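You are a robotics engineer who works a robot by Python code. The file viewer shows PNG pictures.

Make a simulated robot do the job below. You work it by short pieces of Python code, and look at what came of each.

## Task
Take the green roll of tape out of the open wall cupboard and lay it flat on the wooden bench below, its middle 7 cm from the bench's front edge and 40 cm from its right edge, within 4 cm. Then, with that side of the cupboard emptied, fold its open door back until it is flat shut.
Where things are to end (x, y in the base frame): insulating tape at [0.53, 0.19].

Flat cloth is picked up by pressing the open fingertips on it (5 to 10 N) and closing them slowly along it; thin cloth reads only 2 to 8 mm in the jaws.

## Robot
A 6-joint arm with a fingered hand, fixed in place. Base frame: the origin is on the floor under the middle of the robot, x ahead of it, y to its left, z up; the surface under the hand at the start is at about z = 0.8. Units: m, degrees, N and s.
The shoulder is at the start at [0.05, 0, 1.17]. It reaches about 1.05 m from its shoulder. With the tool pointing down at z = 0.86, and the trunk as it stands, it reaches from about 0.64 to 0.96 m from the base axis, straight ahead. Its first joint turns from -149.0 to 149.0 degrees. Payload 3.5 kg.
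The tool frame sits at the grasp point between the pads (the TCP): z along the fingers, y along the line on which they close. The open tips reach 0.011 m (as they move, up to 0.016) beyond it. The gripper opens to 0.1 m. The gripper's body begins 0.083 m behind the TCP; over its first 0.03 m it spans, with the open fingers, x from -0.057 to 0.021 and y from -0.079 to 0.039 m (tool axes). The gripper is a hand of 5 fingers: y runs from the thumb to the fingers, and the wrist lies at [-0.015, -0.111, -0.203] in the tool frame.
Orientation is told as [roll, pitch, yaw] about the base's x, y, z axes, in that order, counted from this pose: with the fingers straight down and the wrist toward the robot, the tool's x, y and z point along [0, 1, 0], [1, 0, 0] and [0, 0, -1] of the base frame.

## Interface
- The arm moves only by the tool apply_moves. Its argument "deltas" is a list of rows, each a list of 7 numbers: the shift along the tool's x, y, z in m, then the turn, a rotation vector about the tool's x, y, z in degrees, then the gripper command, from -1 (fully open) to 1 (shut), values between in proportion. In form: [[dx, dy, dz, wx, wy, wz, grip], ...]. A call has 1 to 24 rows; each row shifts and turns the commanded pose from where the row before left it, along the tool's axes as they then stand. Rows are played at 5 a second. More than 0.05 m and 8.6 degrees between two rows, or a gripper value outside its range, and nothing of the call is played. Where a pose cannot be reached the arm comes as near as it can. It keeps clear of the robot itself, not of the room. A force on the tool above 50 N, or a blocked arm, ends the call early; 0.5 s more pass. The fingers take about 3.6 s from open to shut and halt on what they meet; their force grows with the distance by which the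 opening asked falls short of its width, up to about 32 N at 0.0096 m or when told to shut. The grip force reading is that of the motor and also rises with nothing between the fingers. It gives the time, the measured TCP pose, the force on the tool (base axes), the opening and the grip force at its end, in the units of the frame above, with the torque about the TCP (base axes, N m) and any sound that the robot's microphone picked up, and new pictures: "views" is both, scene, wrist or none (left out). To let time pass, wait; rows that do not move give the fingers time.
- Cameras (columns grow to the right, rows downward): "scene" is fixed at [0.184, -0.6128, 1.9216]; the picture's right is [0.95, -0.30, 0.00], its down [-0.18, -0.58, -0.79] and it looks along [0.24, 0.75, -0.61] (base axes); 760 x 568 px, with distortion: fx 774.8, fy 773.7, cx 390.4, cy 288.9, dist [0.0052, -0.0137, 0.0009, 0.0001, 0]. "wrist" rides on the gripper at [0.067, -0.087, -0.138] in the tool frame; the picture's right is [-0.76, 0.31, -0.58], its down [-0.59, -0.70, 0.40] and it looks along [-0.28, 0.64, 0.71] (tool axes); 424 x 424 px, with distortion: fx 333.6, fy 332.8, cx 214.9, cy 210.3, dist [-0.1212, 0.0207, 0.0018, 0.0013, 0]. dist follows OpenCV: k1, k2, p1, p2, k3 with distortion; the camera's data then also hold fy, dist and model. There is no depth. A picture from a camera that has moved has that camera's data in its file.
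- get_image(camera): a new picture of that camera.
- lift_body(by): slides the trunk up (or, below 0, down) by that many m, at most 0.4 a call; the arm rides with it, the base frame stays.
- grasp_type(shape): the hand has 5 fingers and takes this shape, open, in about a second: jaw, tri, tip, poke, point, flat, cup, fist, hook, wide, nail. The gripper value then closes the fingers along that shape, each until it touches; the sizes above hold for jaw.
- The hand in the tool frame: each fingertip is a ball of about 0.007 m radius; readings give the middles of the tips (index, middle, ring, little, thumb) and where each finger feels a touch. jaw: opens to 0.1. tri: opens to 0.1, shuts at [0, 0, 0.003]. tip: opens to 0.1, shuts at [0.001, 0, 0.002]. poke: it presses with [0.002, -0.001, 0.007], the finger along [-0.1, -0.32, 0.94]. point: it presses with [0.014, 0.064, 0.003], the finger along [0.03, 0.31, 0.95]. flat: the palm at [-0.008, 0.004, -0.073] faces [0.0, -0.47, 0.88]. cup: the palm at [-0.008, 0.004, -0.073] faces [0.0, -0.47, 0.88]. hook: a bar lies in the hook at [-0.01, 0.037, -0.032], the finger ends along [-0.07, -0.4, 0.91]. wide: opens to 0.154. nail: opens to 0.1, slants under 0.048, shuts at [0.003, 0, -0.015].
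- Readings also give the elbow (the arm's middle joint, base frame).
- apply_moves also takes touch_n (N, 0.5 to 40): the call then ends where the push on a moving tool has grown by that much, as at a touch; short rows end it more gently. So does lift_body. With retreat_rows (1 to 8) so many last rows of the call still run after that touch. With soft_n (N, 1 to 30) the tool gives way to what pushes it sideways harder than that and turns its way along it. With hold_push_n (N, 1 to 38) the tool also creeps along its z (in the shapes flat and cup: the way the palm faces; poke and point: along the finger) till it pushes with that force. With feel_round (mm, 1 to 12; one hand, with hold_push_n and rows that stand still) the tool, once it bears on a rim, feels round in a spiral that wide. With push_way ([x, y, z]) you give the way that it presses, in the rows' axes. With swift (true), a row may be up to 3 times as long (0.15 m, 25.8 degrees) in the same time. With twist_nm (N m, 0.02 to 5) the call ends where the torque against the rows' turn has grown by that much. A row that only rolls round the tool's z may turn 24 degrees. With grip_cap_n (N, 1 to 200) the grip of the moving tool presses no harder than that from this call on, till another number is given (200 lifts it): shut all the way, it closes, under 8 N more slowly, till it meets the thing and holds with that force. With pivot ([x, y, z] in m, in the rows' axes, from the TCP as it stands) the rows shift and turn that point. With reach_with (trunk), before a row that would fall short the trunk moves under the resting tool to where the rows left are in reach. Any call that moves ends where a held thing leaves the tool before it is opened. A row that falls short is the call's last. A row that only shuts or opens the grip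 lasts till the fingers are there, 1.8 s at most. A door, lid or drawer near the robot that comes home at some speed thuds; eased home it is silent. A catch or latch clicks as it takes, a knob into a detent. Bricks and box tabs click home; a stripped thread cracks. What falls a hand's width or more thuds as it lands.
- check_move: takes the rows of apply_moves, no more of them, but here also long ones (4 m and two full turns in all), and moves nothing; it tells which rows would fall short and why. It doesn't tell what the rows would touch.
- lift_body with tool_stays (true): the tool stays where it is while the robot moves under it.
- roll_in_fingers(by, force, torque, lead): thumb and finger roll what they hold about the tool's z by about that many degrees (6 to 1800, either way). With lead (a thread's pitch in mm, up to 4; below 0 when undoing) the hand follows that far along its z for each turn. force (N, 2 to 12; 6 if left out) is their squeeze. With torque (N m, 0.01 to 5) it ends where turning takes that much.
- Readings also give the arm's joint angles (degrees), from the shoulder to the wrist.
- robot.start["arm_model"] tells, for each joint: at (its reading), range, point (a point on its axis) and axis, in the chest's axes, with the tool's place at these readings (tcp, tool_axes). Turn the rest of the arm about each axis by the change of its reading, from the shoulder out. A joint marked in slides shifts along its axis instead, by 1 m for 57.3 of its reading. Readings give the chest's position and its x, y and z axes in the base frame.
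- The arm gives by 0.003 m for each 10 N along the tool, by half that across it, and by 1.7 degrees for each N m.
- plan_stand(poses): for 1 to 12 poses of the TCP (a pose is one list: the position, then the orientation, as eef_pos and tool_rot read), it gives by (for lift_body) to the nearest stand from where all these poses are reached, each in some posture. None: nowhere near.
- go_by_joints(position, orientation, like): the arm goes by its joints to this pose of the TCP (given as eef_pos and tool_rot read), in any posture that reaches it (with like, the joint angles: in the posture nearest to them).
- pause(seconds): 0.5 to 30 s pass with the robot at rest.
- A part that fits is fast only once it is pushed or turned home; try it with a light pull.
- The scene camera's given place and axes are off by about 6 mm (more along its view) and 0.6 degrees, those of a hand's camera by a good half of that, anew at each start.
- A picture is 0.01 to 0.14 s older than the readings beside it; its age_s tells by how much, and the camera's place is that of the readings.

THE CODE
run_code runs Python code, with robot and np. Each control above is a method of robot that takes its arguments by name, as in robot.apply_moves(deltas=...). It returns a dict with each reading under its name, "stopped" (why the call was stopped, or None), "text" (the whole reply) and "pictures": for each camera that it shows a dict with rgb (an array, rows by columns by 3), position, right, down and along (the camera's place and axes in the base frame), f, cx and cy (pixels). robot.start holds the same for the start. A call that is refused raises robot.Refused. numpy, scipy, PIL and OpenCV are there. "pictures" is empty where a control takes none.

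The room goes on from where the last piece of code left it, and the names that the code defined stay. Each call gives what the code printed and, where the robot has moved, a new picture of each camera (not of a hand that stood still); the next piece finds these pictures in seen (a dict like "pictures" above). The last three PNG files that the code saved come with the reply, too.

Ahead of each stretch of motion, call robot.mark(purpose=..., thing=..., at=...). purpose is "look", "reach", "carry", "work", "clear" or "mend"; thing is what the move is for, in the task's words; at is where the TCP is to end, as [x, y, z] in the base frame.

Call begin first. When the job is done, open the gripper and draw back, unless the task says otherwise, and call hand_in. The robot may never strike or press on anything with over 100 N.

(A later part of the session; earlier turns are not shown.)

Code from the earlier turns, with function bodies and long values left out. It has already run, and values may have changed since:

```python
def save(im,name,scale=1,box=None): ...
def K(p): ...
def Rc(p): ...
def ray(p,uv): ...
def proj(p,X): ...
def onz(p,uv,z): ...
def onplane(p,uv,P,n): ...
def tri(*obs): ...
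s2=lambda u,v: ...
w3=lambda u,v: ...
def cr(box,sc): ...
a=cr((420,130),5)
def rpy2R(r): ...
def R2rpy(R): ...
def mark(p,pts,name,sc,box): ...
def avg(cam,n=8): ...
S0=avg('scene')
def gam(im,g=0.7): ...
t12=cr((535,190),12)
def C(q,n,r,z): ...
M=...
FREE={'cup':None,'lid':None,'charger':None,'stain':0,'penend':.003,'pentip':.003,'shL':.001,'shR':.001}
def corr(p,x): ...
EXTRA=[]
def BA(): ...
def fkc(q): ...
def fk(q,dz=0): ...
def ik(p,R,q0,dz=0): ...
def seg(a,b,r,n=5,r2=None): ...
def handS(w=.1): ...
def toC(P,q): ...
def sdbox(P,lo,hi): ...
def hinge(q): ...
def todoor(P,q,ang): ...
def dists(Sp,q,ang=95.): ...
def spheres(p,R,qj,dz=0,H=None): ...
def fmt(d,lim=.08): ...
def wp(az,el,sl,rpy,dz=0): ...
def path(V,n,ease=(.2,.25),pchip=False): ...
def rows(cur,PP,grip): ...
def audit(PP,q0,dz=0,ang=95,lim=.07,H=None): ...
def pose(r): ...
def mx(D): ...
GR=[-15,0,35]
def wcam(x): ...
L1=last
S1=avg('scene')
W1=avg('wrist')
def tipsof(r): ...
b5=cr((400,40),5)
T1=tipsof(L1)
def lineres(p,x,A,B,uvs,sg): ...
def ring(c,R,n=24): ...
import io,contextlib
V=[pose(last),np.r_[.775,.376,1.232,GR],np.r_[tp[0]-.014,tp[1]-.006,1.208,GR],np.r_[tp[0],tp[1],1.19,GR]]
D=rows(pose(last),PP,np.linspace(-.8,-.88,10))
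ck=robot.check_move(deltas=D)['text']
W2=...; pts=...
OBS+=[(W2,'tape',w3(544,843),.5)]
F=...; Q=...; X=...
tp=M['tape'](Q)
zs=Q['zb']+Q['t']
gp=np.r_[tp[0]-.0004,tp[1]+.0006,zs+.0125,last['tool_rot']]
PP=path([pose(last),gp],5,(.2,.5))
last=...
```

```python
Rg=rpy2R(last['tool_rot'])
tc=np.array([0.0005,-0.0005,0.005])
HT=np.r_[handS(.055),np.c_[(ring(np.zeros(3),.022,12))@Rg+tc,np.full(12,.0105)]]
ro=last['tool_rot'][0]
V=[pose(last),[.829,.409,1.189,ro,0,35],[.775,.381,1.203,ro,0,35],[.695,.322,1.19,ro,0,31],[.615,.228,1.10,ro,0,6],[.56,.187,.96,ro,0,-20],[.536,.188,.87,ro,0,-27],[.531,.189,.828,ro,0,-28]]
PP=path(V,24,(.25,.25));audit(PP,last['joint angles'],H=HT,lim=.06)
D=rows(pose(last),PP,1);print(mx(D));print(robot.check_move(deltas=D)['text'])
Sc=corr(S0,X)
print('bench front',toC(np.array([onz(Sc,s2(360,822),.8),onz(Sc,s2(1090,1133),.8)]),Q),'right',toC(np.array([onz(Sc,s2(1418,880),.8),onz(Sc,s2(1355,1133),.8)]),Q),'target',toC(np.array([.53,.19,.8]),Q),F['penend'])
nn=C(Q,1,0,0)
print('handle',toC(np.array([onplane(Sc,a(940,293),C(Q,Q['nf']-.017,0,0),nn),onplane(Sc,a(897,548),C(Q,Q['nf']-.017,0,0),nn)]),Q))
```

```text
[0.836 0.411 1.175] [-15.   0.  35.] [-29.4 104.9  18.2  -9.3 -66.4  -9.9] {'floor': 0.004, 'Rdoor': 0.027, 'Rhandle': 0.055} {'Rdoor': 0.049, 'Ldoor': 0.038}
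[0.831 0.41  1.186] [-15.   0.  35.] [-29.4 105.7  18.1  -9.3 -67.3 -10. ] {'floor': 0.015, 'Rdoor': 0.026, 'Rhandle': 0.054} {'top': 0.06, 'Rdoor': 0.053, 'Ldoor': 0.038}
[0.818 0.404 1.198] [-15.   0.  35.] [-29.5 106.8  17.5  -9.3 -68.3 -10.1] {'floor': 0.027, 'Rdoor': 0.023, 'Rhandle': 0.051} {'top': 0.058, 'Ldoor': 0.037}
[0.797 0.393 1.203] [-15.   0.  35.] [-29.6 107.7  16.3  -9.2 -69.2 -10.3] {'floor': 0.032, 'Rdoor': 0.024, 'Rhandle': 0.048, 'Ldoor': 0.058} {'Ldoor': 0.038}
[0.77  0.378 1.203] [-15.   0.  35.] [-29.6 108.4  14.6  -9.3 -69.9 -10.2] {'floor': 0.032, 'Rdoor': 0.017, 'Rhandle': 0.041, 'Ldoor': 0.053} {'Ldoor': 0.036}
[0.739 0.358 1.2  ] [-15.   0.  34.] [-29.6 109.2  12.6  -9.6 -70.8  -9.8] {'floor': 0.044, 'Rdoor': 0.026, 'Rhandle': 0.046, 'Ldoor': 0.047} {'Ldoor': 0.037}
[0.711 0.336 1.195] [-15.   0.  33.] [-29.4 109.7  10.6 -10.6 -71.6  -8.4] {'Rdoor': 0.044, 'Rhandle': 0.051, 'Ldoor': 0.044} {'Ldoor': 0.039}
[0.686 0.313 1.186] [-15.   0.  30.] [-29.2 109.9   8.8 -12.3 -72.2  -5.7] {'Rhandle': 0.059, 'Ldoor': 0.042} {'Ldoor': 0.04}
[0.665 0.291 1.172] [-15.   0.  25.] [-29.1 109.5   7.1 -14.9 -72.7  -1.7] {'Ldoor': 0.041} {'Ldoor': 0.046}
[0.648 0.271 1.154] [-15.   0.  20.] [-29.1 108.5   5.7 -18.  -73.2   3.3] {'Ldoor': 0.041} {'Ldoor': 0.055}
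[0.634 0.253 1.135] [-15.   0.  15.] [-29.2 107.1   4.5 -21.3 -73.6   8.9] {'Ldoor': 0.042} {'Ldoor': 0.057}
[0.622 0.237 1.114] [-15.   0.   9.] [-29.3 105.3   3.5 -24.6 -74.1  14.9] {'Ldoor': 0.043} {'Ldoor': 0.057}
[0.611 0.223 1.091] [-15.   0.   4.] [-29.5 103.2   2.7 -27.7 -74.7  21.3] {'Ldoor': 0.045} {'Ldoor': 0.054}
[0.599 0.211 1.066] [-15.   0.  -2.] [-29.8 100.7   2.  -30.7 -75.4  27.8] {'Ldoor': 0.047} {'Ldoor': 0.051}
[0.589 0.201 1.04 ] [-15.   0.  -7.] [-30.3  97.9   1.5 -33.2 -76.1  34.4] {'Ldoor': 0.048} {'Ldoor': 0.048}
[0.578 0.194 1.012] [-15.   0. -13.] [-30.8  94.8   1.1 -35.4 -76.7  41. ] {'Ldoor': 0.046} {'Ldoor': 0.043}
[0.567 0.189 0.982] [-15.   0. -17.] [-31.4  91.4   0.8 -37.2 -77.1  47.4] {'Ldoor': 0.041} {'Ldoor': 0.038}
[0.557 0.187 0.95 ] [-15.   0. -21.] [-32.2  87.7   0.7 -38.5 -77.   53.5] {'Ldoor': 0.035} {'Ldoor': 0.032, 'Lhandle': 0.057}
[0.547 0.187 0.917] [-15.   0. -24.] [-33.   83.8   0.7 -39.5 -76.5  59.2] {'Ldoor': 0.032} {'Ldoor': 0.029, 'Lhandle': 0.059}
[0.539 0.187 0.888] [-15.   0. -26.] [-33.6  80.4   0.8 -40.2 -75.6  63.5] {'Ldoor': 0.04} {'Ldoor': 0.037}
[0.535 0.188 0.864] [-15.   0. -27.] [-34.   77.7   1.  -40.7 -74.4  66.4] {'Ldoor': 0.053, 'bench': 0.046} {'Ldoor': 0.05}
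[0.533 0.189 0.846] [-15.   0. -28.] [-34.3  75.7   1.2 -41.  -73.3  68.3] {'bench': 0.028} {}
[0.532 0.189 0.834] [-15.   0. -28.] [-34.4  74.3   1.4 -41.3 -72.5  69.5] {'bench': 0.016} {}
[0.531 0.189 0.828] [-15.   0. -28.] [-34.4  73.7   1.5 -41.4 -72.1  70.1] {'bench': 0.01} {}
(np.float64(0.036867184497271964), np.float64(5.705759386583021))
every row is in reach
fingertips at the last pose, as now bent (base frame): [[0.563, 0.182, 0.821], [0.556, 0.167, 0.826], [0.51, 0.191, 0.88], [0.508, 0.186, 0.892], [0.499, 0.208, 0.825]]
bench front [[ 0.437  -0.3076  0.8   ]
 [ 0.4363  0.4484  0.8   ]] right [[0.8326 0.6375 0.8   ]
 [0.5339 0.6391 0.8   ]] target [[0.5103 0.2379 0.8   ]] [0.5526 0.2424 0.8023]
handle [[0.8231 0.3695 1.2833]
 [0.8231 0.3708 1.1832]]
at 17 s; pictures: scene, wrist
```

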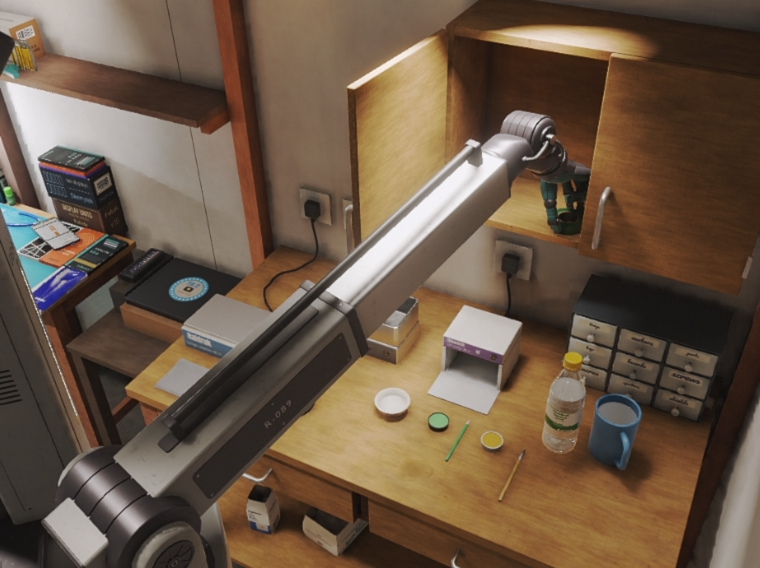

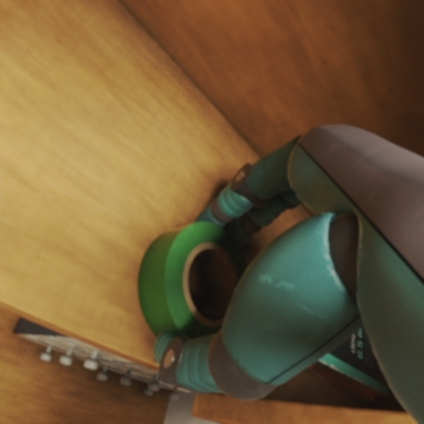

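```python
V=[pose(last),[.829,.409,1.189,ro,0,35],[.775,.382,1.203,ro,0,35],[.697,.320,1.19,ro,0,31],[.621,.216,1.10,ro,0,6],[.57,.170,.96,ro,0,-21],[.541,.179,.87,ro,0,-27],[.529,.188,.829,ro,0,-28]]
PP=path(V,24,(.25,.25))
D=rows(pose(last),PP,1);ck=robot.check_move(deltas=D)['text'];print(mx(D),ck)
if ck.startswith('every'):
    robot.mark(purpose='carry',thing='green roll of tape',at=[.529,.188,.814])
    last=robot.apply_moves(deltas=D,views='both');print(last['text'])
    S4=avg('scene',3);W4=avg('wrist',3);S4['kind']='s';W4['kind']='w'
    save(W4['rgb'],'a.png',3);save(S4['rgb'],'b.png',4,(320,320,560,560))
```

```text
(np.float64(0.03729021327029031), np.float64(5.880359371665714)) every row is in reach
fingertips at the last pose, as now bent (base frame): [[0.561, 0.181, 0.822], [0.554, 0.166, 0.827], [0.508, 0.19, 0.881], [0.506, 0.185, 0.893], [0.497, 0.207, 0.825]]
time_s: 22.2
eef_pos: [0.5288, 0.188, 0.828]
tool_rot: [-15.1, 0.0, -28.1]
wrist_force: [0.1, 0.6, -0.2]
ft_torque: [-0.02, 0.03, 0.01]
width: 0.0521
grip_force: 13.5
shape: tri
fingertips: [[0.0095, 0.0317, 0.0043], [-0.0089, 0.0328, 0.0051], [-0.0233, -0.0199, -0.0535], [-0.0319, -0.0163, -0.0621], [0.0017, -0.037, 0.0035]]
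touch: [[0.0074, 0.0276, 0.0042], [-0.0095, 0.0278, 0.0047], -, -, [0.0007, -0.032, 0.003]]
joint angles: [-34.4, 73.6, 0.0, 1.4, -41.3, -72.1, 70.1]
elbow: [0.3687, 0.2186, 1.0569]
joints allow a turn about the tool's z of: [70.0, -10.0]
trunk travel left (down, up): [-0.665, 0.045]
chest position: [-0.0007, 0.0003, 1.1695]
chest axes: [[1.0, 0.0, 0.0009], [0.0, 1.0, -0.0012], [-0.0009, 0.0012, 1.0]]
at 22 s; pictures: scene, wrist, a.png, b.png
```

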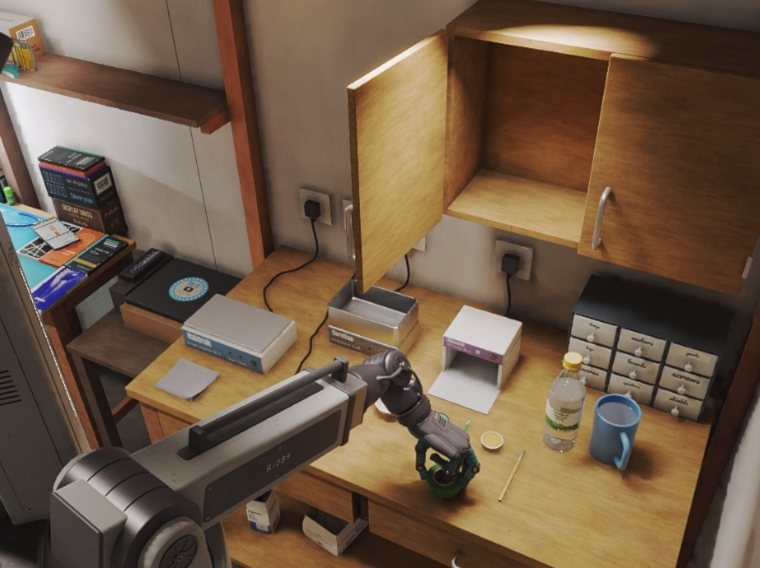

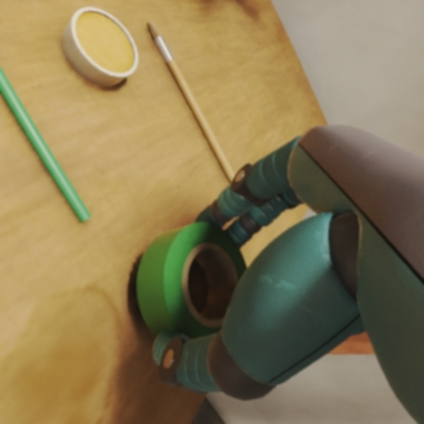

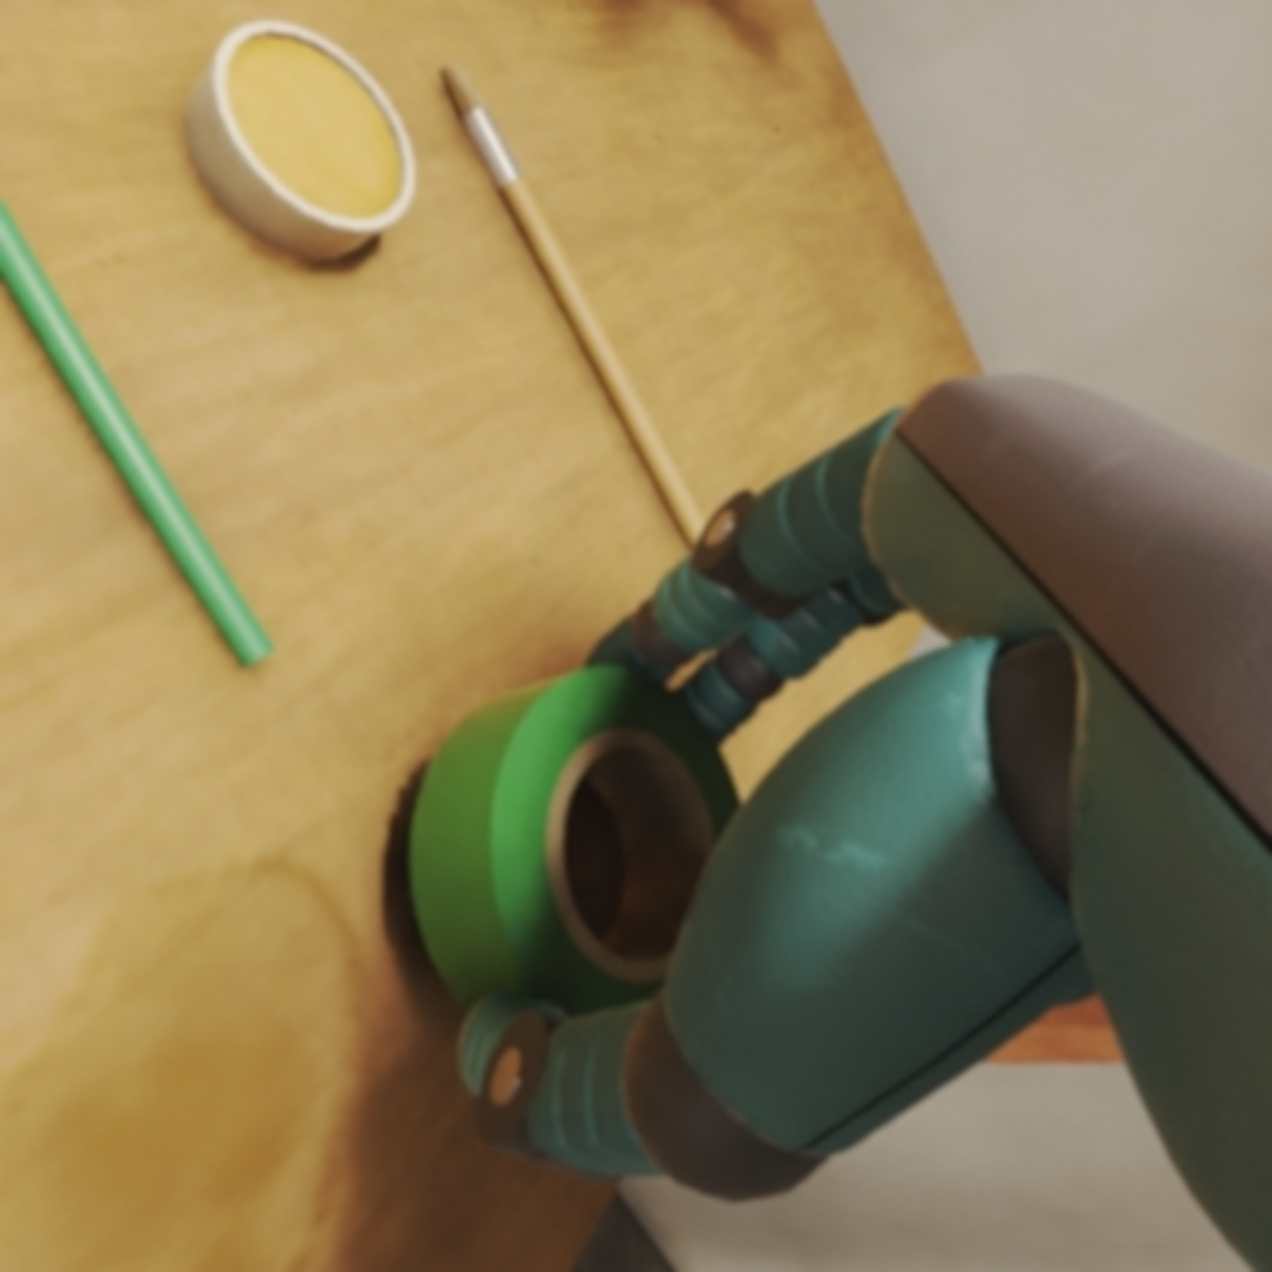

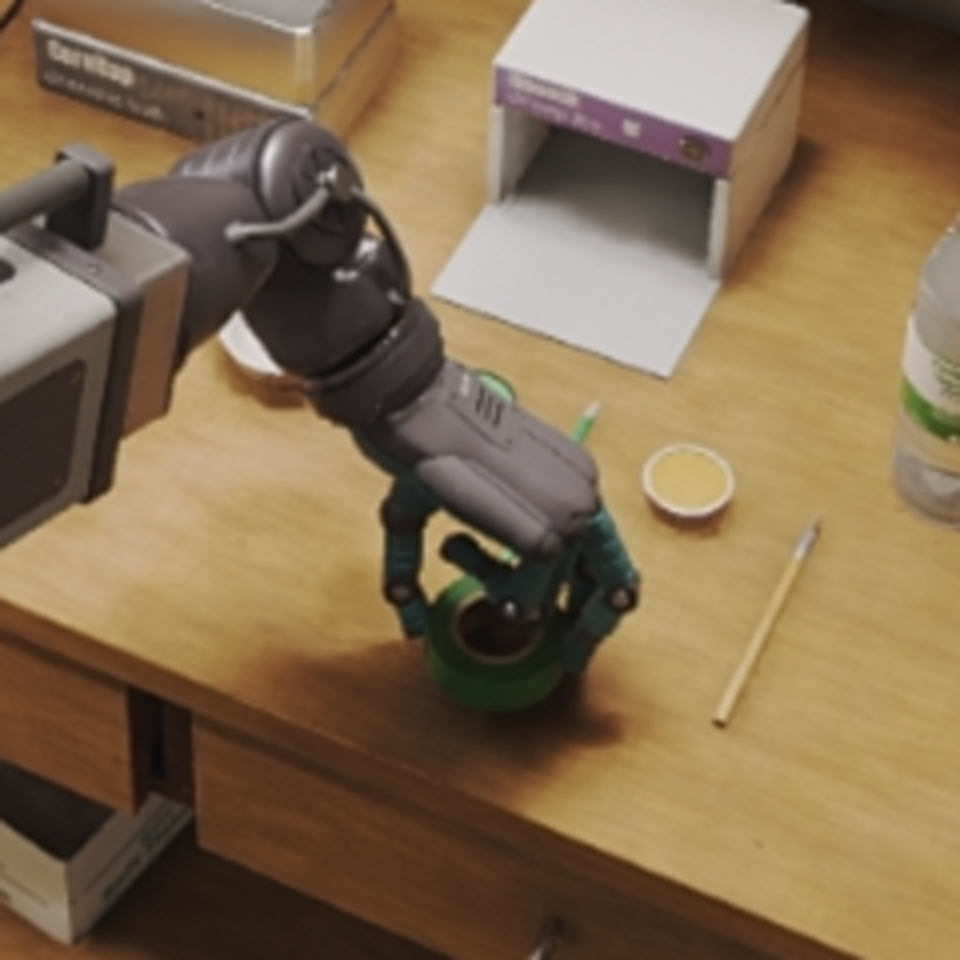

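```python
p0=pose(last)
PP=np.array([p0+[0,0,-d,0,0,0] for d in np.cumsum([.004,.004,.002]+[.0012]*10)])
last=robot.apply_moves(deltas=rows(p0,PP,1),touch_n=2.5,views='wrist');print(last['text'])
```

```text
time_s: 24.6
eef_pos: [0.5302, 0.1888, 0.8139]
tool_rot: [-15.1, 0.1, -28.1]
wrist_force: [-0.2, 0.6, 0.9]
ft_torque: [0.0, 0.04, -0.04]
width: 0.0522
grip_force: 14.5
shape: tri
fingertips: [[0.0095, 0.0317, 0.0043], [-0.0089, 0.0328, 0.0051], [-0.0233, -0.0199, -0.0535], [-0.0319, -0.0163, -0.0621], [0.0011, -0.0355, 0.0029]]
touch: [[0.0069, 0.0277, 0.0035], [-0.0087, 0.0291, 0.0045], -, -, [0.001, -0.0313, 0.0031]]
joint angles: [-34.3, 72.3, 0.0, 1.7, -41.5, -71.1, 71.0]
elbow: [0.374, 0.2202, 1.0456]
joints allow a turn about the tool's z of: [80.0, -10.0]
trunk travel left (down, up): [-0.665, 0.045]
chest position: [-0.0008, 0.0004, 1.1695]
chest axes: [[1.0, 0.0, 0.001], [0.0, 1.0, -0.0012], [-0.001, 0.0012, 1.0]]
stopped in row 9: the force on the tool changed by as much as was asked; the commanded pose now lies on the row's line, as far along as the tool got
at 25 s; pictures: scene, wrist
```

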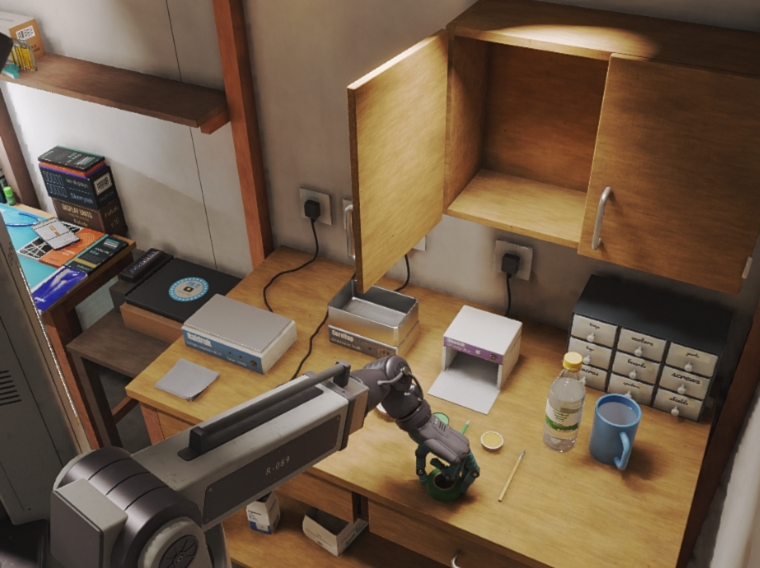

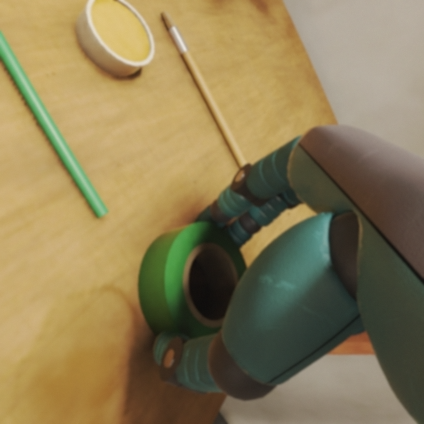

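```python
CT=np.array([0,.048,.003])
def push(th,out=0,rho=.2,z=1.38):
    yaw=np.interp(th,[0,95],[30,-25]);off=np.radians(yaw-(Q['th']-th));rpy=[0,-58,yaw]
    t=np.radians(th);nr=hinge(Q)+rho*np.array([-np.sin(t),np.cos(t)])+(out+.007+.0095*abs(np.sin(off)))*np.array([-np.cos(t),-np.sin(t)])
    return np.r_[C(Q,nr[0],nr[1],z)-rpy2R(rpy)@CT,rpy]
th0=90+np.degrees(np.arctan2(Q['hr']-Q['ar'],Q['hn']-Q['an']));print(th0,hinge(Q),Q['hn'],Q['hr'])
p0=pose(last);p1=p0+[0,0,.03,0,0,0]
V=[p1,wp(39,-16,1.2,[-14,-13,-28]),wp(50,-16.5,1.7,[-10,-28,-28]),wp(64,-13,3.2,[-5,-43,-28]),wp(74,-2,5.2,[-1,-54,-27]),wp(74,12,6.8,[0,-58,-25]),push(th0,.03)]
PP=path(V,24,(.12,.22));audit(PP,last['joint angles'],lim=.09,H=handS(.085))
PPt=PP
print(mx(rows(p1,PP,-.7)))
print(robot.check_move(deltas=rows(p0,PP,-.7))['text'])
A=np.linspace(th0,0,9);PA=np.array([push(t) for t in A]);audit(PA,[-70,110,0,7,-80,-90,80],ang=A,H=handS(.085))
print(robot.check_move(deltas=rows(p0,np.r_[PP[1::2],PA],-.7))['text'])
```

```text
94.77356675097326 [0.8238 0.0662] 0.8234207687263977 0.06625273818771438
[0.533 0.19  0.846] [-15.  -2. -28.] [-35.1  75.2   1.2 -43.  -73.3  70.6] {'Ldoor': 0.065, 'bench': 0.032} {'Ldoor': 0.062}
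[0.539 0.193 0.853] [-15.  -7. -28.] [-36.6  74.7   1.2 -47.8 -73.   74.6] {'Ldoor': 0.063, 'bench': 0.034} {'Ldoor': 0.06}
[0.544 0.203 0.863] [-14. -14. -28.] [-39.5  73.9   1.2 -55.1 -73.6  81.1] {'Ldoor': 0.062, 'bench': 0.039} {'Ldoor': 0.059, 'Lhandle': 0.089}
[0.541 0.224 0.876] [-12. -20. -28.] [-43.3  73.4   1.3 -61.  -75.6  87.2] {'Ldoor': 0.065, 'bench': 0.046} {'Ldoor': 0.062, 'Lhandle': 0.088}
[0.533 0.249 0.889] [-11. -25. -28.] [-47.3  73.3   1.5 -65.  -78.4  91.8] {'Ldoor': 0.069, 'bench': 0.056} {'Ldoor': 0.066, 'Lhandle': 0.089}
[0.522 0.274 0.903] [-10. -29. -28.] [-51.2  73.6   1.8 -68.3 -81.4  95.2] {'Ldoor': 0.08, 'bench': 0.067} {'Ldoor': 0.077}
[0.51  0.299 0.919] [ -8. -33. -28.] [-54.9  74.1   2.1 -71.3 -84.6  97.7] {'bench': 0.08} {}
[0.498 0.323 0.937] [ -7. -37. -28.] [-58.2  74.8   2.5 -74.1 -87.9  99.4] {} {}
[0.485 0.345 0.957] [ -6. -40. -28.] [-61.4  75.8   2.9 -76.8 -91.  100.1] {} {}
[0.471 0.366 0.979] [ -5. -43. -28.] [-64.2  77.1   3.2 -79.2 -93.9 100.1] {'Ldoor': 0.071} {}
[0.457 0.386 1.002] [ -4. -46. -28.] [-66.9  78.7   3.6 -81.5 -96.4  99.5] {'Ldoor': 0.049, 'Lhandle': 0.071} {}
[0.444 0.404 1.028] [ -3. -48. -28.] [-69.2  80.5   3.9 -83.8 -98.6  98.3] {'Ldoor': 0.028, 'Lhandle': 0.048} {}
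[0.433 0.422 1.055] [ -2. -50. -28.] [ -71.2   82.6    4.3  -86.  -100.3   96.5] {'Ldoor': 0.026, 'Lhandle': 0.025} {}
[0.424 0.438 1.085] [ -2. -52. -27.] [ -72.8   85.     4.7  -88.2 -101.4   94.3] {'Ldoor': 0.02, 'Lhandle': 0.005} {}
[0.418 0.453 1.116] [ -1. -54. -27.] [ -73.9   87.6    5.1  -90.3 -101.8   91.7] {'Ldoor': 0.031, 'Lhandle': -0.003} {}
[0.417 0.466 1.148] [ -1. -55. -27.] [ -74.5   90.3    5.6  -92.2 -101.6   88.9] {'Ldoor': 0.042, 'Lhandle': 0.005} {}
[0.419 0.477 1.182] [ -0. -56. -26.] [ -74.7   93.1    6.2  -93.9 -100.9   86. ] {'Ldoor': 0.05, 'Lhandle': 0.016} {}
[0.422 0.484 1.216] [ -0. -57. -26.] [-74.6  96.1   6.6 -95.2 -99.9  83. ] {'Ldoor': 0.054, 'Lhandle': 0.024} {}
[0.426 0.485 1.251] [ -0. -58. -25.] [-74.3  99.2   6.8 -96.2 -98.7  79.9] {'Ldoor': 0.053, 'Lhandle': 0.025} {}
[0.428 0.479 1.284] [  0. -58. -25.] [-73.9 102.2   6.8 -96.8 -97.6  76.9] {'Ldoor': 0.046, 'Lhandle': 0.038} {}
[0.428 0.468 1.308] [  0. -58. -25.] [-73.6 104.7   6.5 -97.1 -96.9  74.5] {'Ldoor': 0.038, 'Lhandle': 0.055} {}
[0.428 0.458 1.325] [  0. -58. -25.] [-73.4 106.6   6.2 -97.2 -96.5  72.7] {'Ldoor': 0.03, 'Lhandle': 0.049} {}
[0.427 0.451 1.336] [  0. -58. -25.] [-73.2 107.8   6.  -97.3 -96.2  71.5] {'Ldoor': 0.025, 'Lhandle': 0.043} {}
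[0.427 0.447 1.341] [  0. -58. -25.] [-73.2 108.4   5.9 -97.3 -96.   70.9] {'Ldoor': 0.023, 'Lhandle': 0.041} {}
(np.float64(0.0354207555089708), np.float64(7.380586408635575))
every row is in reach
fingertips at the last pose, as now bent (base frame): [[0.447, 0.446, 1.367], [0.44, 0.429, 1.368], [0.364, 0.449, 1.354], [0.355, 0.443, 1.361], [0.41, 0.454, 1.31]]
[0.446 0.424 1.341] [  0. -58. -25.] [-70.5 108.9   5.1 -96.5 -93.4  70.7] {'Ldoor': -0.006, 'Lhandle': 0.014} {}
[0.474 0.39  1.341] [  0. -58. -18.] [-66.  110.6   2.4 -92.6 -82.7  69.8] {'Ldoor': -0.005, 'Lhandle': 0.016} {}
[0.507 0.363 1.341] [  0. -58. -11.] [-59.9 112.1   0.5 -87.5 -70.6  68.3] {'Ldoor': -0.003, 'Lhandle': 0.019} {}
[0.546 0.343 1.341] [  0. -58.  -4.] [-52.6 113.   -0.5 -81.  -57.7  65.9] {'Ldoor': -0.002, 'Lhandle': 0.022} {}
[0.587 0.332 1.341] [  0. -58.   3.] [-45.  113.   -0.6 -72.8 -44.7  62. ] {'Ldoor': -0.002, 'Lhandle': 0.025} {}
[0.629 0.329 1.341] [  0. -58.   9.] [-38.  112.3   0.3 -62.2 -32.6  55.2] {'Ldoor': -0.002, 'Lhandle': 0.029} {}
[0.67  0.335 1.341] [  0. -58.  16.] [-32.4 111.1   1.7 -46.5 -22.5  42.8] {'Ldoor': 0.0, 'Lhandle': 0.033} {}
[0.708 0.349 1.341] [  0. -58.  23.] [-28.4 109.7   3.7 -19.9 -15.6  18.8] {'Ldoor': 0.001, 'Lhandle': 0.037} {}
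[0.742 0.37  1.341] [  0. -58.  30.] [-25.8 108.4   5.9  17.7 -14.  -16.8] {'Rdoor': 0.041, 'Ldoor': 0.002, 'Lhandle': 0.041} {}
would fall short: row 16, 17, 18 (row 16: joint 3 at its end (1 is at the shoulder); short by 0.029 m and 5.0 degrees; another posture of the arm reaches the last pose; with reach_with the robot looks for a place from which the rows are in reach)
fingertips at the last pose, as now bent (base frame): [[0.753, 0.387, 1.368], [0.762, 0.372, 1.368], [0.702, 0.321, 1.354], [0.702, 0.31, 1.361], [0.725, 0.362, 1.31]]
at 25 s; pictures: scene, wrist
```

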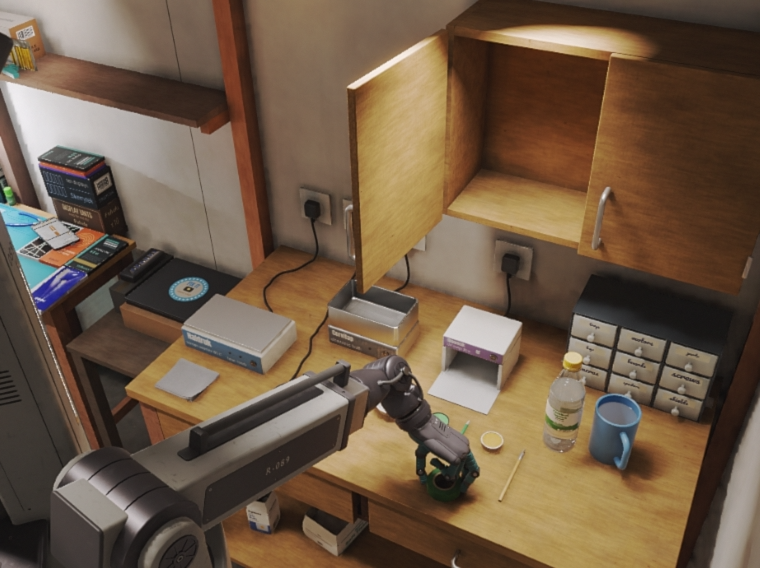

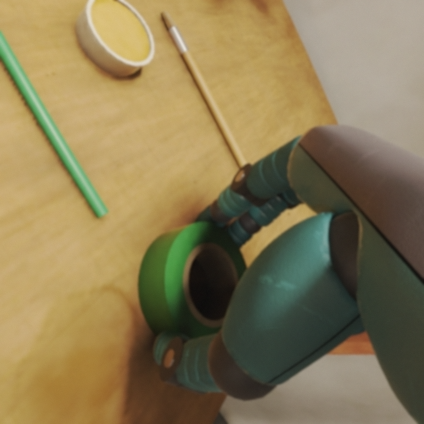

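```python
def handT(w=.085):
    H=handS(w);Sx=list(H[:16])+list(H[32:])
    for x,xt in((-.028,-.023),(-.046,-.034)):
        Sx+=seg([x,.022,-.078],[x,.022,-.036],.011,4)+seg([x,.022,-.036],[xt,-.017,-.043],.01,4)
    return np.array(Sx)
HR=handT()
def push(th,out=0,rho=.19,z=1.395):
    yaw=float(np.polyval(np.polyfit([0,50,95],[24,-6,-26],2),th));off=np.radians(yaw-(Q['th']-th));rpy=[0,-56,yaw]
    t=np.radians(th);nr=hinge(Q)+rho*np.array([-np.sin(t),np.cos(t)])+(out+.007+.0095*abs(np.sin(off)))*np.array([-np.cos(t),-np.sin(t)])
    return np.r_[C(Q,nr[0],nr[1],z)-rpy2R(rpy)@CT,rpy]
V=[p1,wp(39,-16,1.2,[-14,-12,-28]),wp(52,-16.5,1.7,[-10,-28,-28]),wp(68,-13.5,3.5,[-5,-43,-28]),wp(78.5,-3,6.5,[-1,-53,-27]),wp(77.5,12,8,[0,-56,-26]),push(th0,.025)]
PP=path(V,24,(.12,.2));audit(PP,last['joint angles'],lim=.07,H=HR)
PPt=PP
print(mx(rows(p1,PP,-.7)))
A=np.linspace(th0,0,9);PA=np.array([push(t) for t in A]);audit(PA,[-70,110,0,7,-80,-90,80],ang=A,H=HR)
print(robot.check_move(deltas=rows(p0,np.r_[[p1],PP[1::2],PA],-.7))['text'])
```

```text
[0.533 0.191 0.846] [-15.  -2. -28.] [-35.2  75.2   1.2 -43.2 -73.3  70.8] {'Ldoor': 0.065, 'bench': 0.032} {'Ldoor': 0.062}
[0.538 0.195 0.853] [-15.  -7. -28.] [-37.1  74.6   1.2 -48.4 -73.1  75.4] {'Ldoor': 0.063, 'bench': 0.033} {'Ldoor': 0.06}
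[0.541 0.21  0.864] [-14. -15. -28.] [-40.6  73.7   1.2 -56.  -74.1  82.5] {'Ldoor': 0.063, 'bench': 0.038} {'Ldoor': 0.06}
[0.534 0.235 0.878] [-12. -21. -28.] [-45.1  73.3   1.3 -61.5 -76.8  88.6] {'Ldoor': 0.066, 'bench': 0.047} {'Ldoor': 0.063}
[0.521 0.262 0.891] [-11. -26. -28.] [-49.6  73.3   1.6 -65.2 -80.2  93. ] {'bench': 0.057} {}
[0.505 0.289 0.905] [ -9. -30. -28.] [-54.   73.6   1.8 -68.2 -83.9  96.4] {'bench': 0.068} {}
[0.488 0.316 0.921] [ -8. -34. -28.] [-58.2  74.1   2.2 -71.1 -87.7  99. ] {} {}
[0.471 0.341 0.938] [ -7. -37. -28.] [-62.1  74.7   2.6 -73.7 -91.5 100.6] {} {}
[0.453 0.366 0.957] [ -6. -41. -28.] [-65.7  75.7   3.1 -76.3 -95.  101.4] {} {}
[0.435 0.39  0.977] [ -5. -44. -28.] [-69.   76.9   3.7 -78.7 -98.3 101.3] {} {}
[0.419 0.414 1.   ] [ -4. -46. -28.] [ -71.8   78.5    4.3  -81.  -101.   100.5] {} {}
[0.404 0.437 1.026] [ -3. -49. -28.] [ -74.3   80.4    4.9  -83.3 -103.2   99. ] {'Lhandle': 0.066} {}
[0.392 0.459 1.054] [ -2. -51. -27.] [ -76.3   82.7    5.5  -85.6 -104.9   96.9] {'Lhandle': 0.056} {}
[0.382 0.478 1.085] [ -1. -52. -27.] [ -77.8   85.3    6.1  -87.8 -105.9   94.3] {'Lhandle': 0.051} {}
[0.376 0.493 1.119] [ -1. -53. -27.] [ -78.8   88.2    6.7  -89.9 -106.4   91.3] {'Lhandle': 0.053} {}
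[0.375 0.505 1.156] [ -0. -54. -27.] [ -79.3   91.3    7.2  -91.8 -106.2   88. ] {'Lhandle': 0.064} {}
[0.377 0.512 1.194] [ -0. -55. -26.] [ -79.3   94.5    7.7  -93.5 -105.6   84.6] {} {}
[0.383 0.513 1.232] [ -0. -56. -26.] [ -78.8   97.8    7.9  -94.8 -104.5   81.2] {'Lhandle': 0.07} {}
[0.392 0.508 1.268] [ -0. -56. -26.] [ -77.8  101.1    8.   -95.7 -103.    77.9] {'Lhandle': 0.064} {}
[0.406 0.493 1.302] [  0. -56. -26.] [ -76.3  104.3    7.8  -96.1 -101.1   74.8] {'Lhandle': 0.066} {}
[0.418 0.477 1.325] [  0. -56. -26.] [-74.8 106.8   7.5 -96.1 -99.3  72.5] {'Ldoor': 0.055} {}
[0.428 0.464 1.342] [  0. -56. -26.] [-73.5 108.5   7.2 -95.9 -97.9  70.8] {'Ldoor': 0.038, 'Lhandle': 0.057} {}
[0.434 0.455 1.352] [  0. -56. -26.] [-72.6 109.7   7.  -95.7 -97.   69.7] {'Ldoor': 0.027, 'Lhandle': 0.049} {}
[0.437 0.451 1.357] [ -0. -56. -26.] [-72.2 110.2   7.  -95.6 -96.6  69.2] {'Ldoor': 0.022, 'Lhandle': 0.046} {}
(np.float64(0.0384581860195482), np.float64(7.756501511699955))
[0.453 0.432 1.357] [  0. -56. -26.] [-70.  110.7   6.3 -94.9 -94.5  69. ] {'Ldoor': -0.002, 'Lhandle': 0.029} {}
[0.48  0.4   1.357] [  0. -56. -21.] [-66.  112.1   4.2 -91.8 -86.4  68.1] {'Ldoor': -0.002, 'Lhandle': 0.033} {}
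[0.512 0.374 1.357] [  0. -56. -16.] [-60.9 113.2   2.7 -87.7 -77.   66.8] {'Ldoor': -0.002, 'Lhandle': 0.037} {}
[0.548 0.356 1.357] [  0. -56. -11.] [-55.  114.    1.8 -82.5 -66.6  65.1] {'Ldoor': -0.002, 'Lhandle': 0.041} {}
[0.587 0.345 1.357] [  0. -56.  -5.] [-48.8 114.2   1.6 -76.3 -55.7  62.5] {'Ldoor': -0.001, 'Lhandle': 0.046} {}
[0.625 0.343 1.357] [  0. -56.   2.] [-42.8 113.9   1.9 -68.6 -44.8  58.5] {'Ldoor': 0.001, 'Lhandle': 0.05} {}
[0.663 0.347 1.357] [  0. -56.   9.] [-37.5 113.1   2.9 -58.4 -34.3  51.7] {'Ldoor': 0.002, 'Lhandle': 0.054} {}
[0.699 0.36  1.357] [  0. -56.  16.] [-33.  112.    4.3 -43.1 -25.1  39.4] {'Ldoor': 0.002, 'Lhandle': 0.057} {}
[0.732 0.378 1.357] [  0. -56.  24.] [-29.5 110.8   6.1 -17.7 -18.6  16.5] {'Rdoor': 0.065, 'Ldoor': 0.002, 'Lhandle': 0.06} {}
every row is in reach
fingertips at the last pose, as now bent (base frame): [[0.745, 0.394, 1.383], [0.753, 0.378, 1.384], [0.688, 0.333, 1.372], [0.686, 0.323, 1.379], [0.713, 0.371, 1.327]]
at 25 s; pictures: scene, wrist
```

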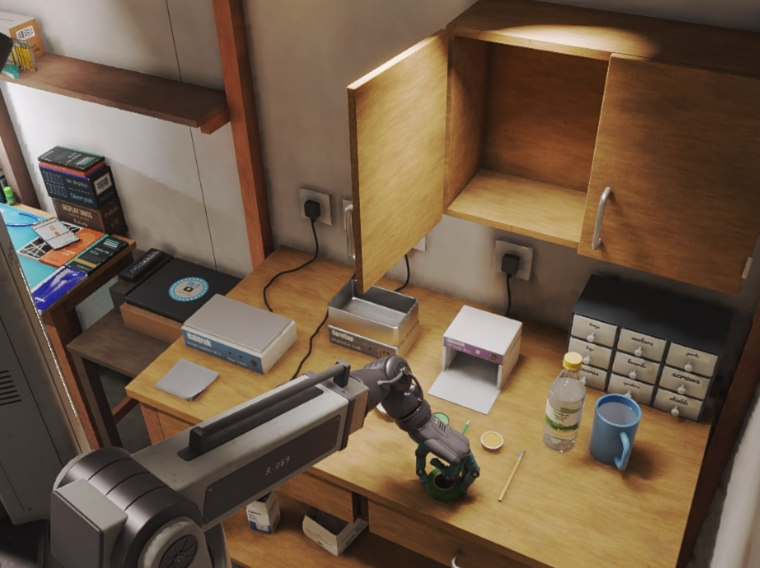

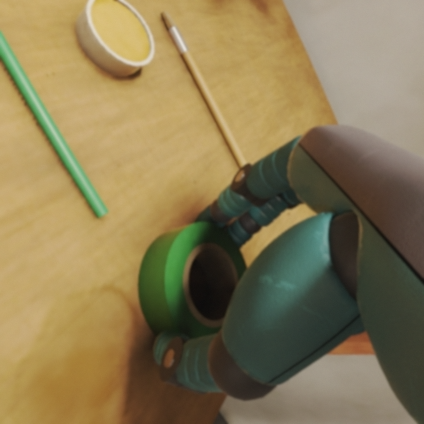

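```python
p0=pose(last);p1=p0+[0,0,.034,0,0,0]
robot.mark(purpose='clear',thing='green roll of tape',at=[float(v) for v in p1[:3]])
PP=np.array([p0+[0,0,d,0,0,0] for d in (.004,.013,.024,.034)])
last=robot.apply_moves(deltas=[[0]*6+[-.7]]+rows(p0,PP,-.7),views='both');print(last['text'])
```

```text
time_s: 27.3
eef_pos: [0.5308, 0.1895, 0.8491]
tool_rot: [-15.1, 0.1, -28.1]
wrist_force: [0.5, 0.2, -0.1]
ft_torque: [-0.02, 0.0, 0.03]
width: 0.0841
grip_force: 0.0
shape: tri
fingertips: [[0.0075, 0.0492, 0.0019], [-0.009, 0.0499, 0.0038], [-0.0227, -0.0154, -0.0415], [-0.0324, -0.0163, -0.0494], [-0.0004, -0.0499, 0.0031]]
joint angles: [-34.4, 76.0, 0.0, 1.2, -40.8, -73.9, 68.4]
elbow: [0.3715, 0.2209, 1.0766]
joints allow a turn about the tool's z of: [70.0, -10.0]
trunk travel left (down, up): [-0.665, 0.045]
chest position: [-0.0007, 0.0003, 1.1695]
chest axes: [[1.0, 0.0, 0.0009], [0.0, 1.0, -0.0012], [-0.0009, 0.0012, 1.0]]
at 27 s; pictures: scene, wrist
```

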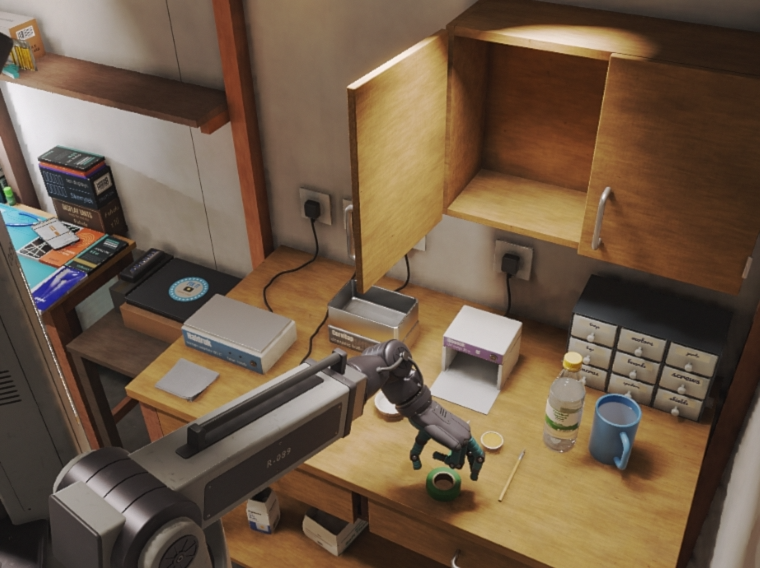

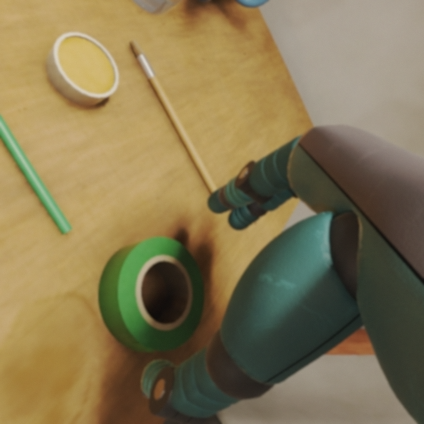

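```python
V[0]=pose(last);V[1]=wp(39,-15.6,1.2,[-14,-12,-28])
PP=path(V,24,(.12,.2));D=rows(pose(last),PP,-.7);ck=robot.check_move(deltas=D)['text'];print(mx(D),ck)
if ck.startswith('every'):
    robot.mark(purpose='reach',thing='open door of the wall cupboard',at=[float(v) for v in push(th0)[:3]])
    last=robot.apply_moves(deltas=D,views='both');print(last['text'])
    S5=avg('scene',3);W5=avg('wrist',3);S5['kind']='s';W5['kind']='w'
    print(todoor(toC(tipsof(last),Q),Q,th0))
    mark(corr(S5,X),np.r_[ring(np.array([.53,.19,.819]),.031,12),[M[k](Q) for k in('Lbo','Lto')],tipsof(last)],'a.png',2,(0,0,760,568))
```

```text
(np.float64(0.038372879398795204), np.float64(7.815800929562945)) every row is in reach
fingertips at the last pose, as now bent (base frame): [[0.464, 0.443, 1.397], [0.458, 0.428, 1.397], [0.385, 0.447, 1.367], [0.375, 0.441, 1.371], [0.411, 0.46, 1.314]]
time_s: 32.4
eef_pos: [0.434, 0.4487, 1.3592]
tool_rot: [0.2, -56.1, -25.8]
wrist_force: [-0.5, -0.5, 0.0]
ft_torque: [0.01, -0.02, -0.01]
width: 0.0841
grip_force: 0.0
shape: tri
fingertips: [[0.0075, 0.0492, 0.0019], [-0.009, 0.0499, 0.0038], [-0.0227, -0.0154, -0.0415], [-0.0324, -0.0163, -0.0494], [-0.0004, -0.0499, 0.0031]]
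joint angles: [-72.1, 110.6, 0.0, 6.8, -95.5, -96.3, 69.1]
elbow: [0.1938, 0.4437, 1.3459]
joints allow a turn about the tool's z of: [30.0, -120.0]
trunk travel left (down, up): [-0.665, 0.045]
chest position: [-0.0018, 0.0023, 1.1699]
chest axes: [[1.0, 0.0, 0.0013], [0.0, 1.0, -0.0018], [-0.0013, 0.0018, 1.0]]
[[0.1869 0.0395 1.399 ]
 [0.2011 0.0309 1.3985]
 [0.2442 0.0926 1.3695]
 [0.2559 0.095  1.3732]
 [0.2164 0.0857 1.3161]]
at 32 s; pictures: scene, wrist, a.png
```

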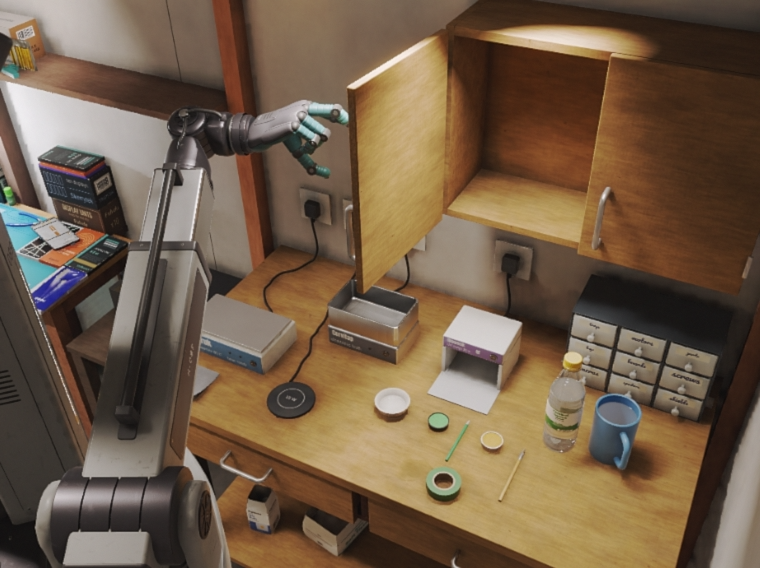

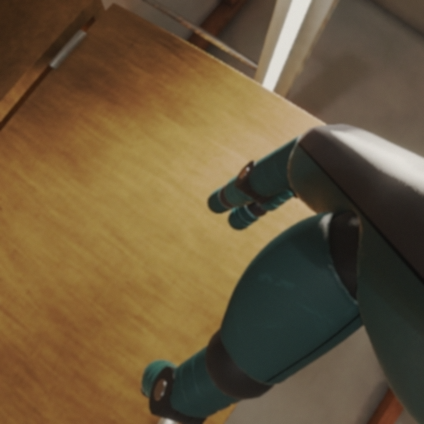

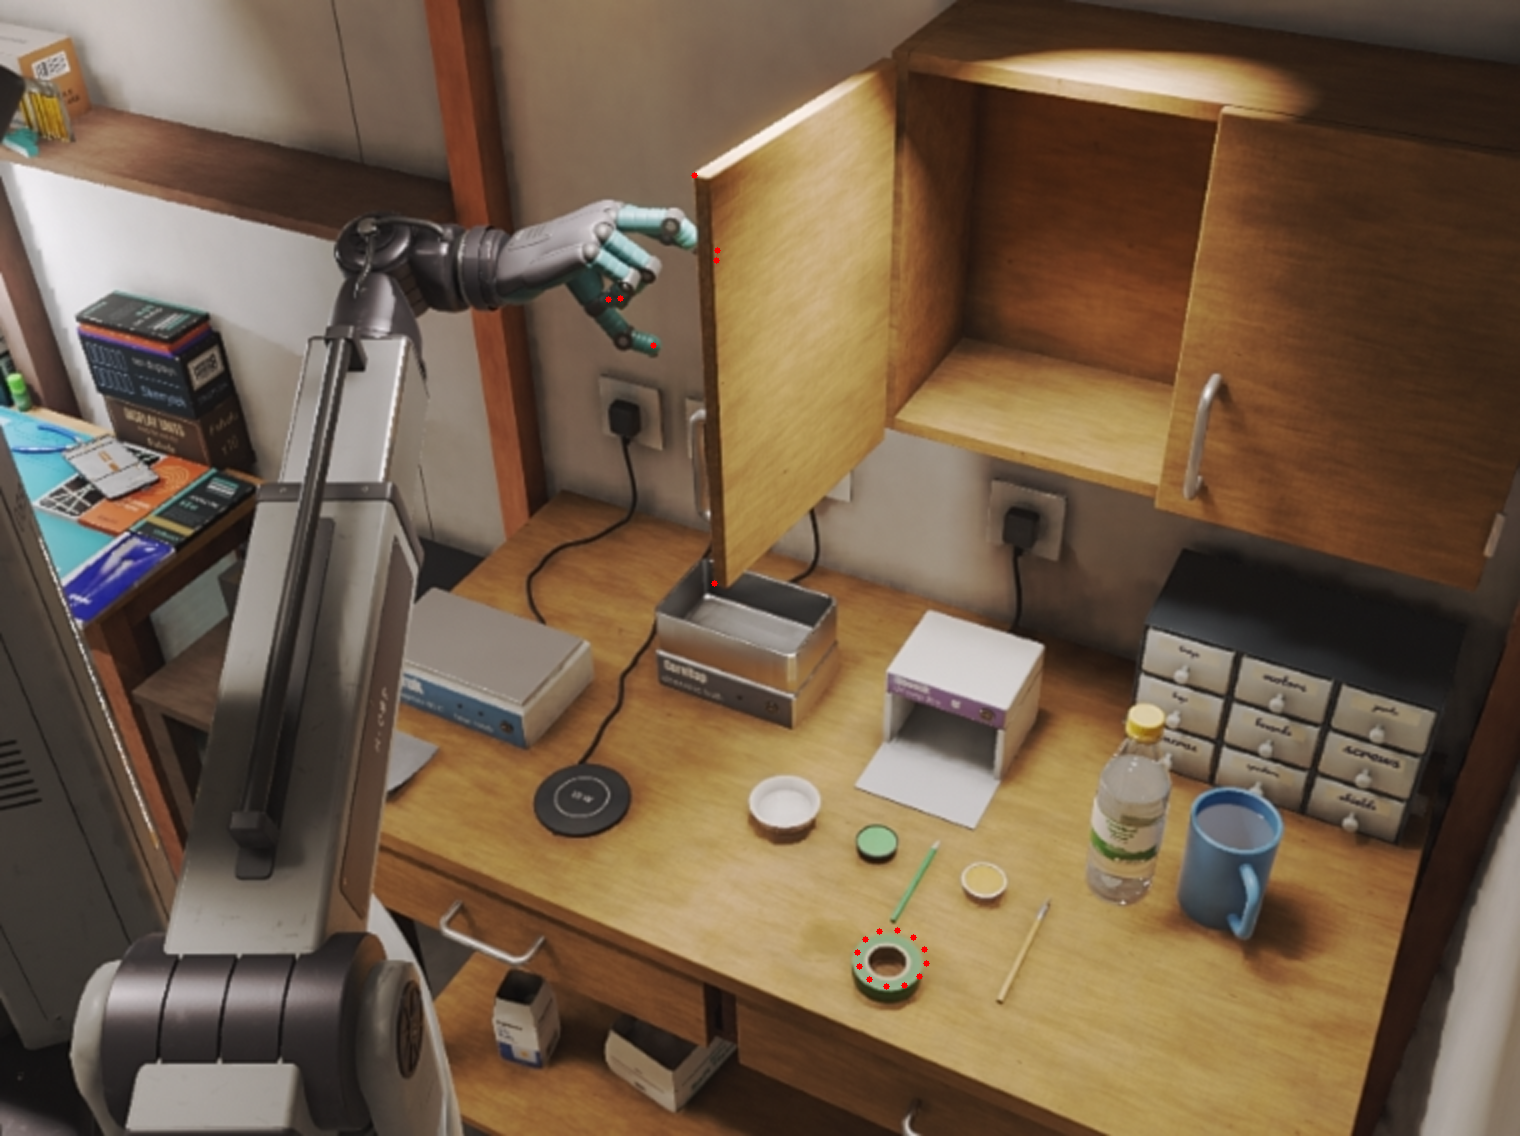

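```python
CT=np.array([-.001,.0495,.003])
robot.mark(purpose='work',thing='open door of the wall cupboard',at=[float(v) for v in push(0)[:3]])
PP=path([pose(last),push(th0),push(th0-4),push(th0-8)],11,(.15,0))
last=robot.apply_moves(deltas=rows(pose(last),PP,-.7),touch_n=14);print(last['text'])
if last['stopped'] is None and np.linalg.norm(last['wrist_force'])<9:
    cur=PP[-1];PP=path([push(t) for t in np.linspace(th0-8,20,12)],24,(.15,.2))
    last=robot.apply_moves(deltas=rows(cur,PP,-.7),views='both');print(last['text'])
cur=PP[-1]
def doorpts(th):
    t=np.radians(th);nr=hinge(Q)+.268*np.array([-np.sin(t),np.cos(t)]);return [C(Q,*nr,Q['zb']+.001),C(Q,*nr,Q['zt']-.001)]
S6=avg('scene',3);S6['kind']='s'
mark(corr(S6,X),np.r_[doorpts(20),tipsof(last)],'a.png',4,(380,0,680,290))
```

```text
time_s: 35.1
eef_pos: [0.4689, 0.4122, 1.3546]
tool_rot: [0.3, -56.1, -23.3]
wrist_force: [0.0, -0.5, -0.2]
ft_torque: [-0.04, 0.03, 0.01]
width: 0.0841
grip_force: 0.1
shape: tri
fingertips: [[0.0075, 0.0492, 0.0019], [-0.009, 0.0499, 0.0038], [-0.0227, -0.0154, -0.0415], [-0.0324, -0.0163, -0.0494], [-0.0004, -0.0499, 0.0031]]
joint angles: [-67.4, 111.3, 0.0, 4.9, -92.9, -89.4, 68.9]
elbow: [0.2171, 0.4032, 1.3396]
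joints allow a turn about the tool's z of: [40.0, -120.0]
trunk travel left (down, up): [-0.665, 0.045]
chest position: [-0.0018, 0.0022, 1.1699]
chest axes: [[1.0, 0.0, 0.0013], [0.0, 1.0, -0.0017], [-0.0013, 0.0017, 1.0]]
time_s: 40.2
eef_pos: [0.6731, 0.3517, 1.3543]
tool_rot: [0.0, -55.9, 10.6]
wrist_force: [1.0, -0.6, 0.5]
ft_torque: [0.01, 0.01, -0.01]
width: 0.0837
grip_force: 0.1
shape: tri
fingertips: [[0.0075, 0.0492, 0.0019], [-0.0088, 0.0496, 0.0023], [-0.0227, -0.0154, -0.0415], [-0.0324, -0.0163, -0.0494], [-0.0004, -0.0499, 0.0031]]
joint angles: [-36.1, 112.5, 0.0, 3.2, -55.1, -31.4, 49.5]
elbow: [0.3752, 0.2382, 1.3348]
joints allow a turn about the tool's z of: [140.0, -10.0]
trunk travel left (down, up): [-0.665, 0.045]
chest position: [-0.0017, 0.0012, 1.1705]
chest axes: [[1.0, 0.0, 0.0009], [0.0, 1.0, -0.0014], [-0.0009, 0.0014, 1.0]]
at 40 s; pictures: scene, wrist, a.png
```

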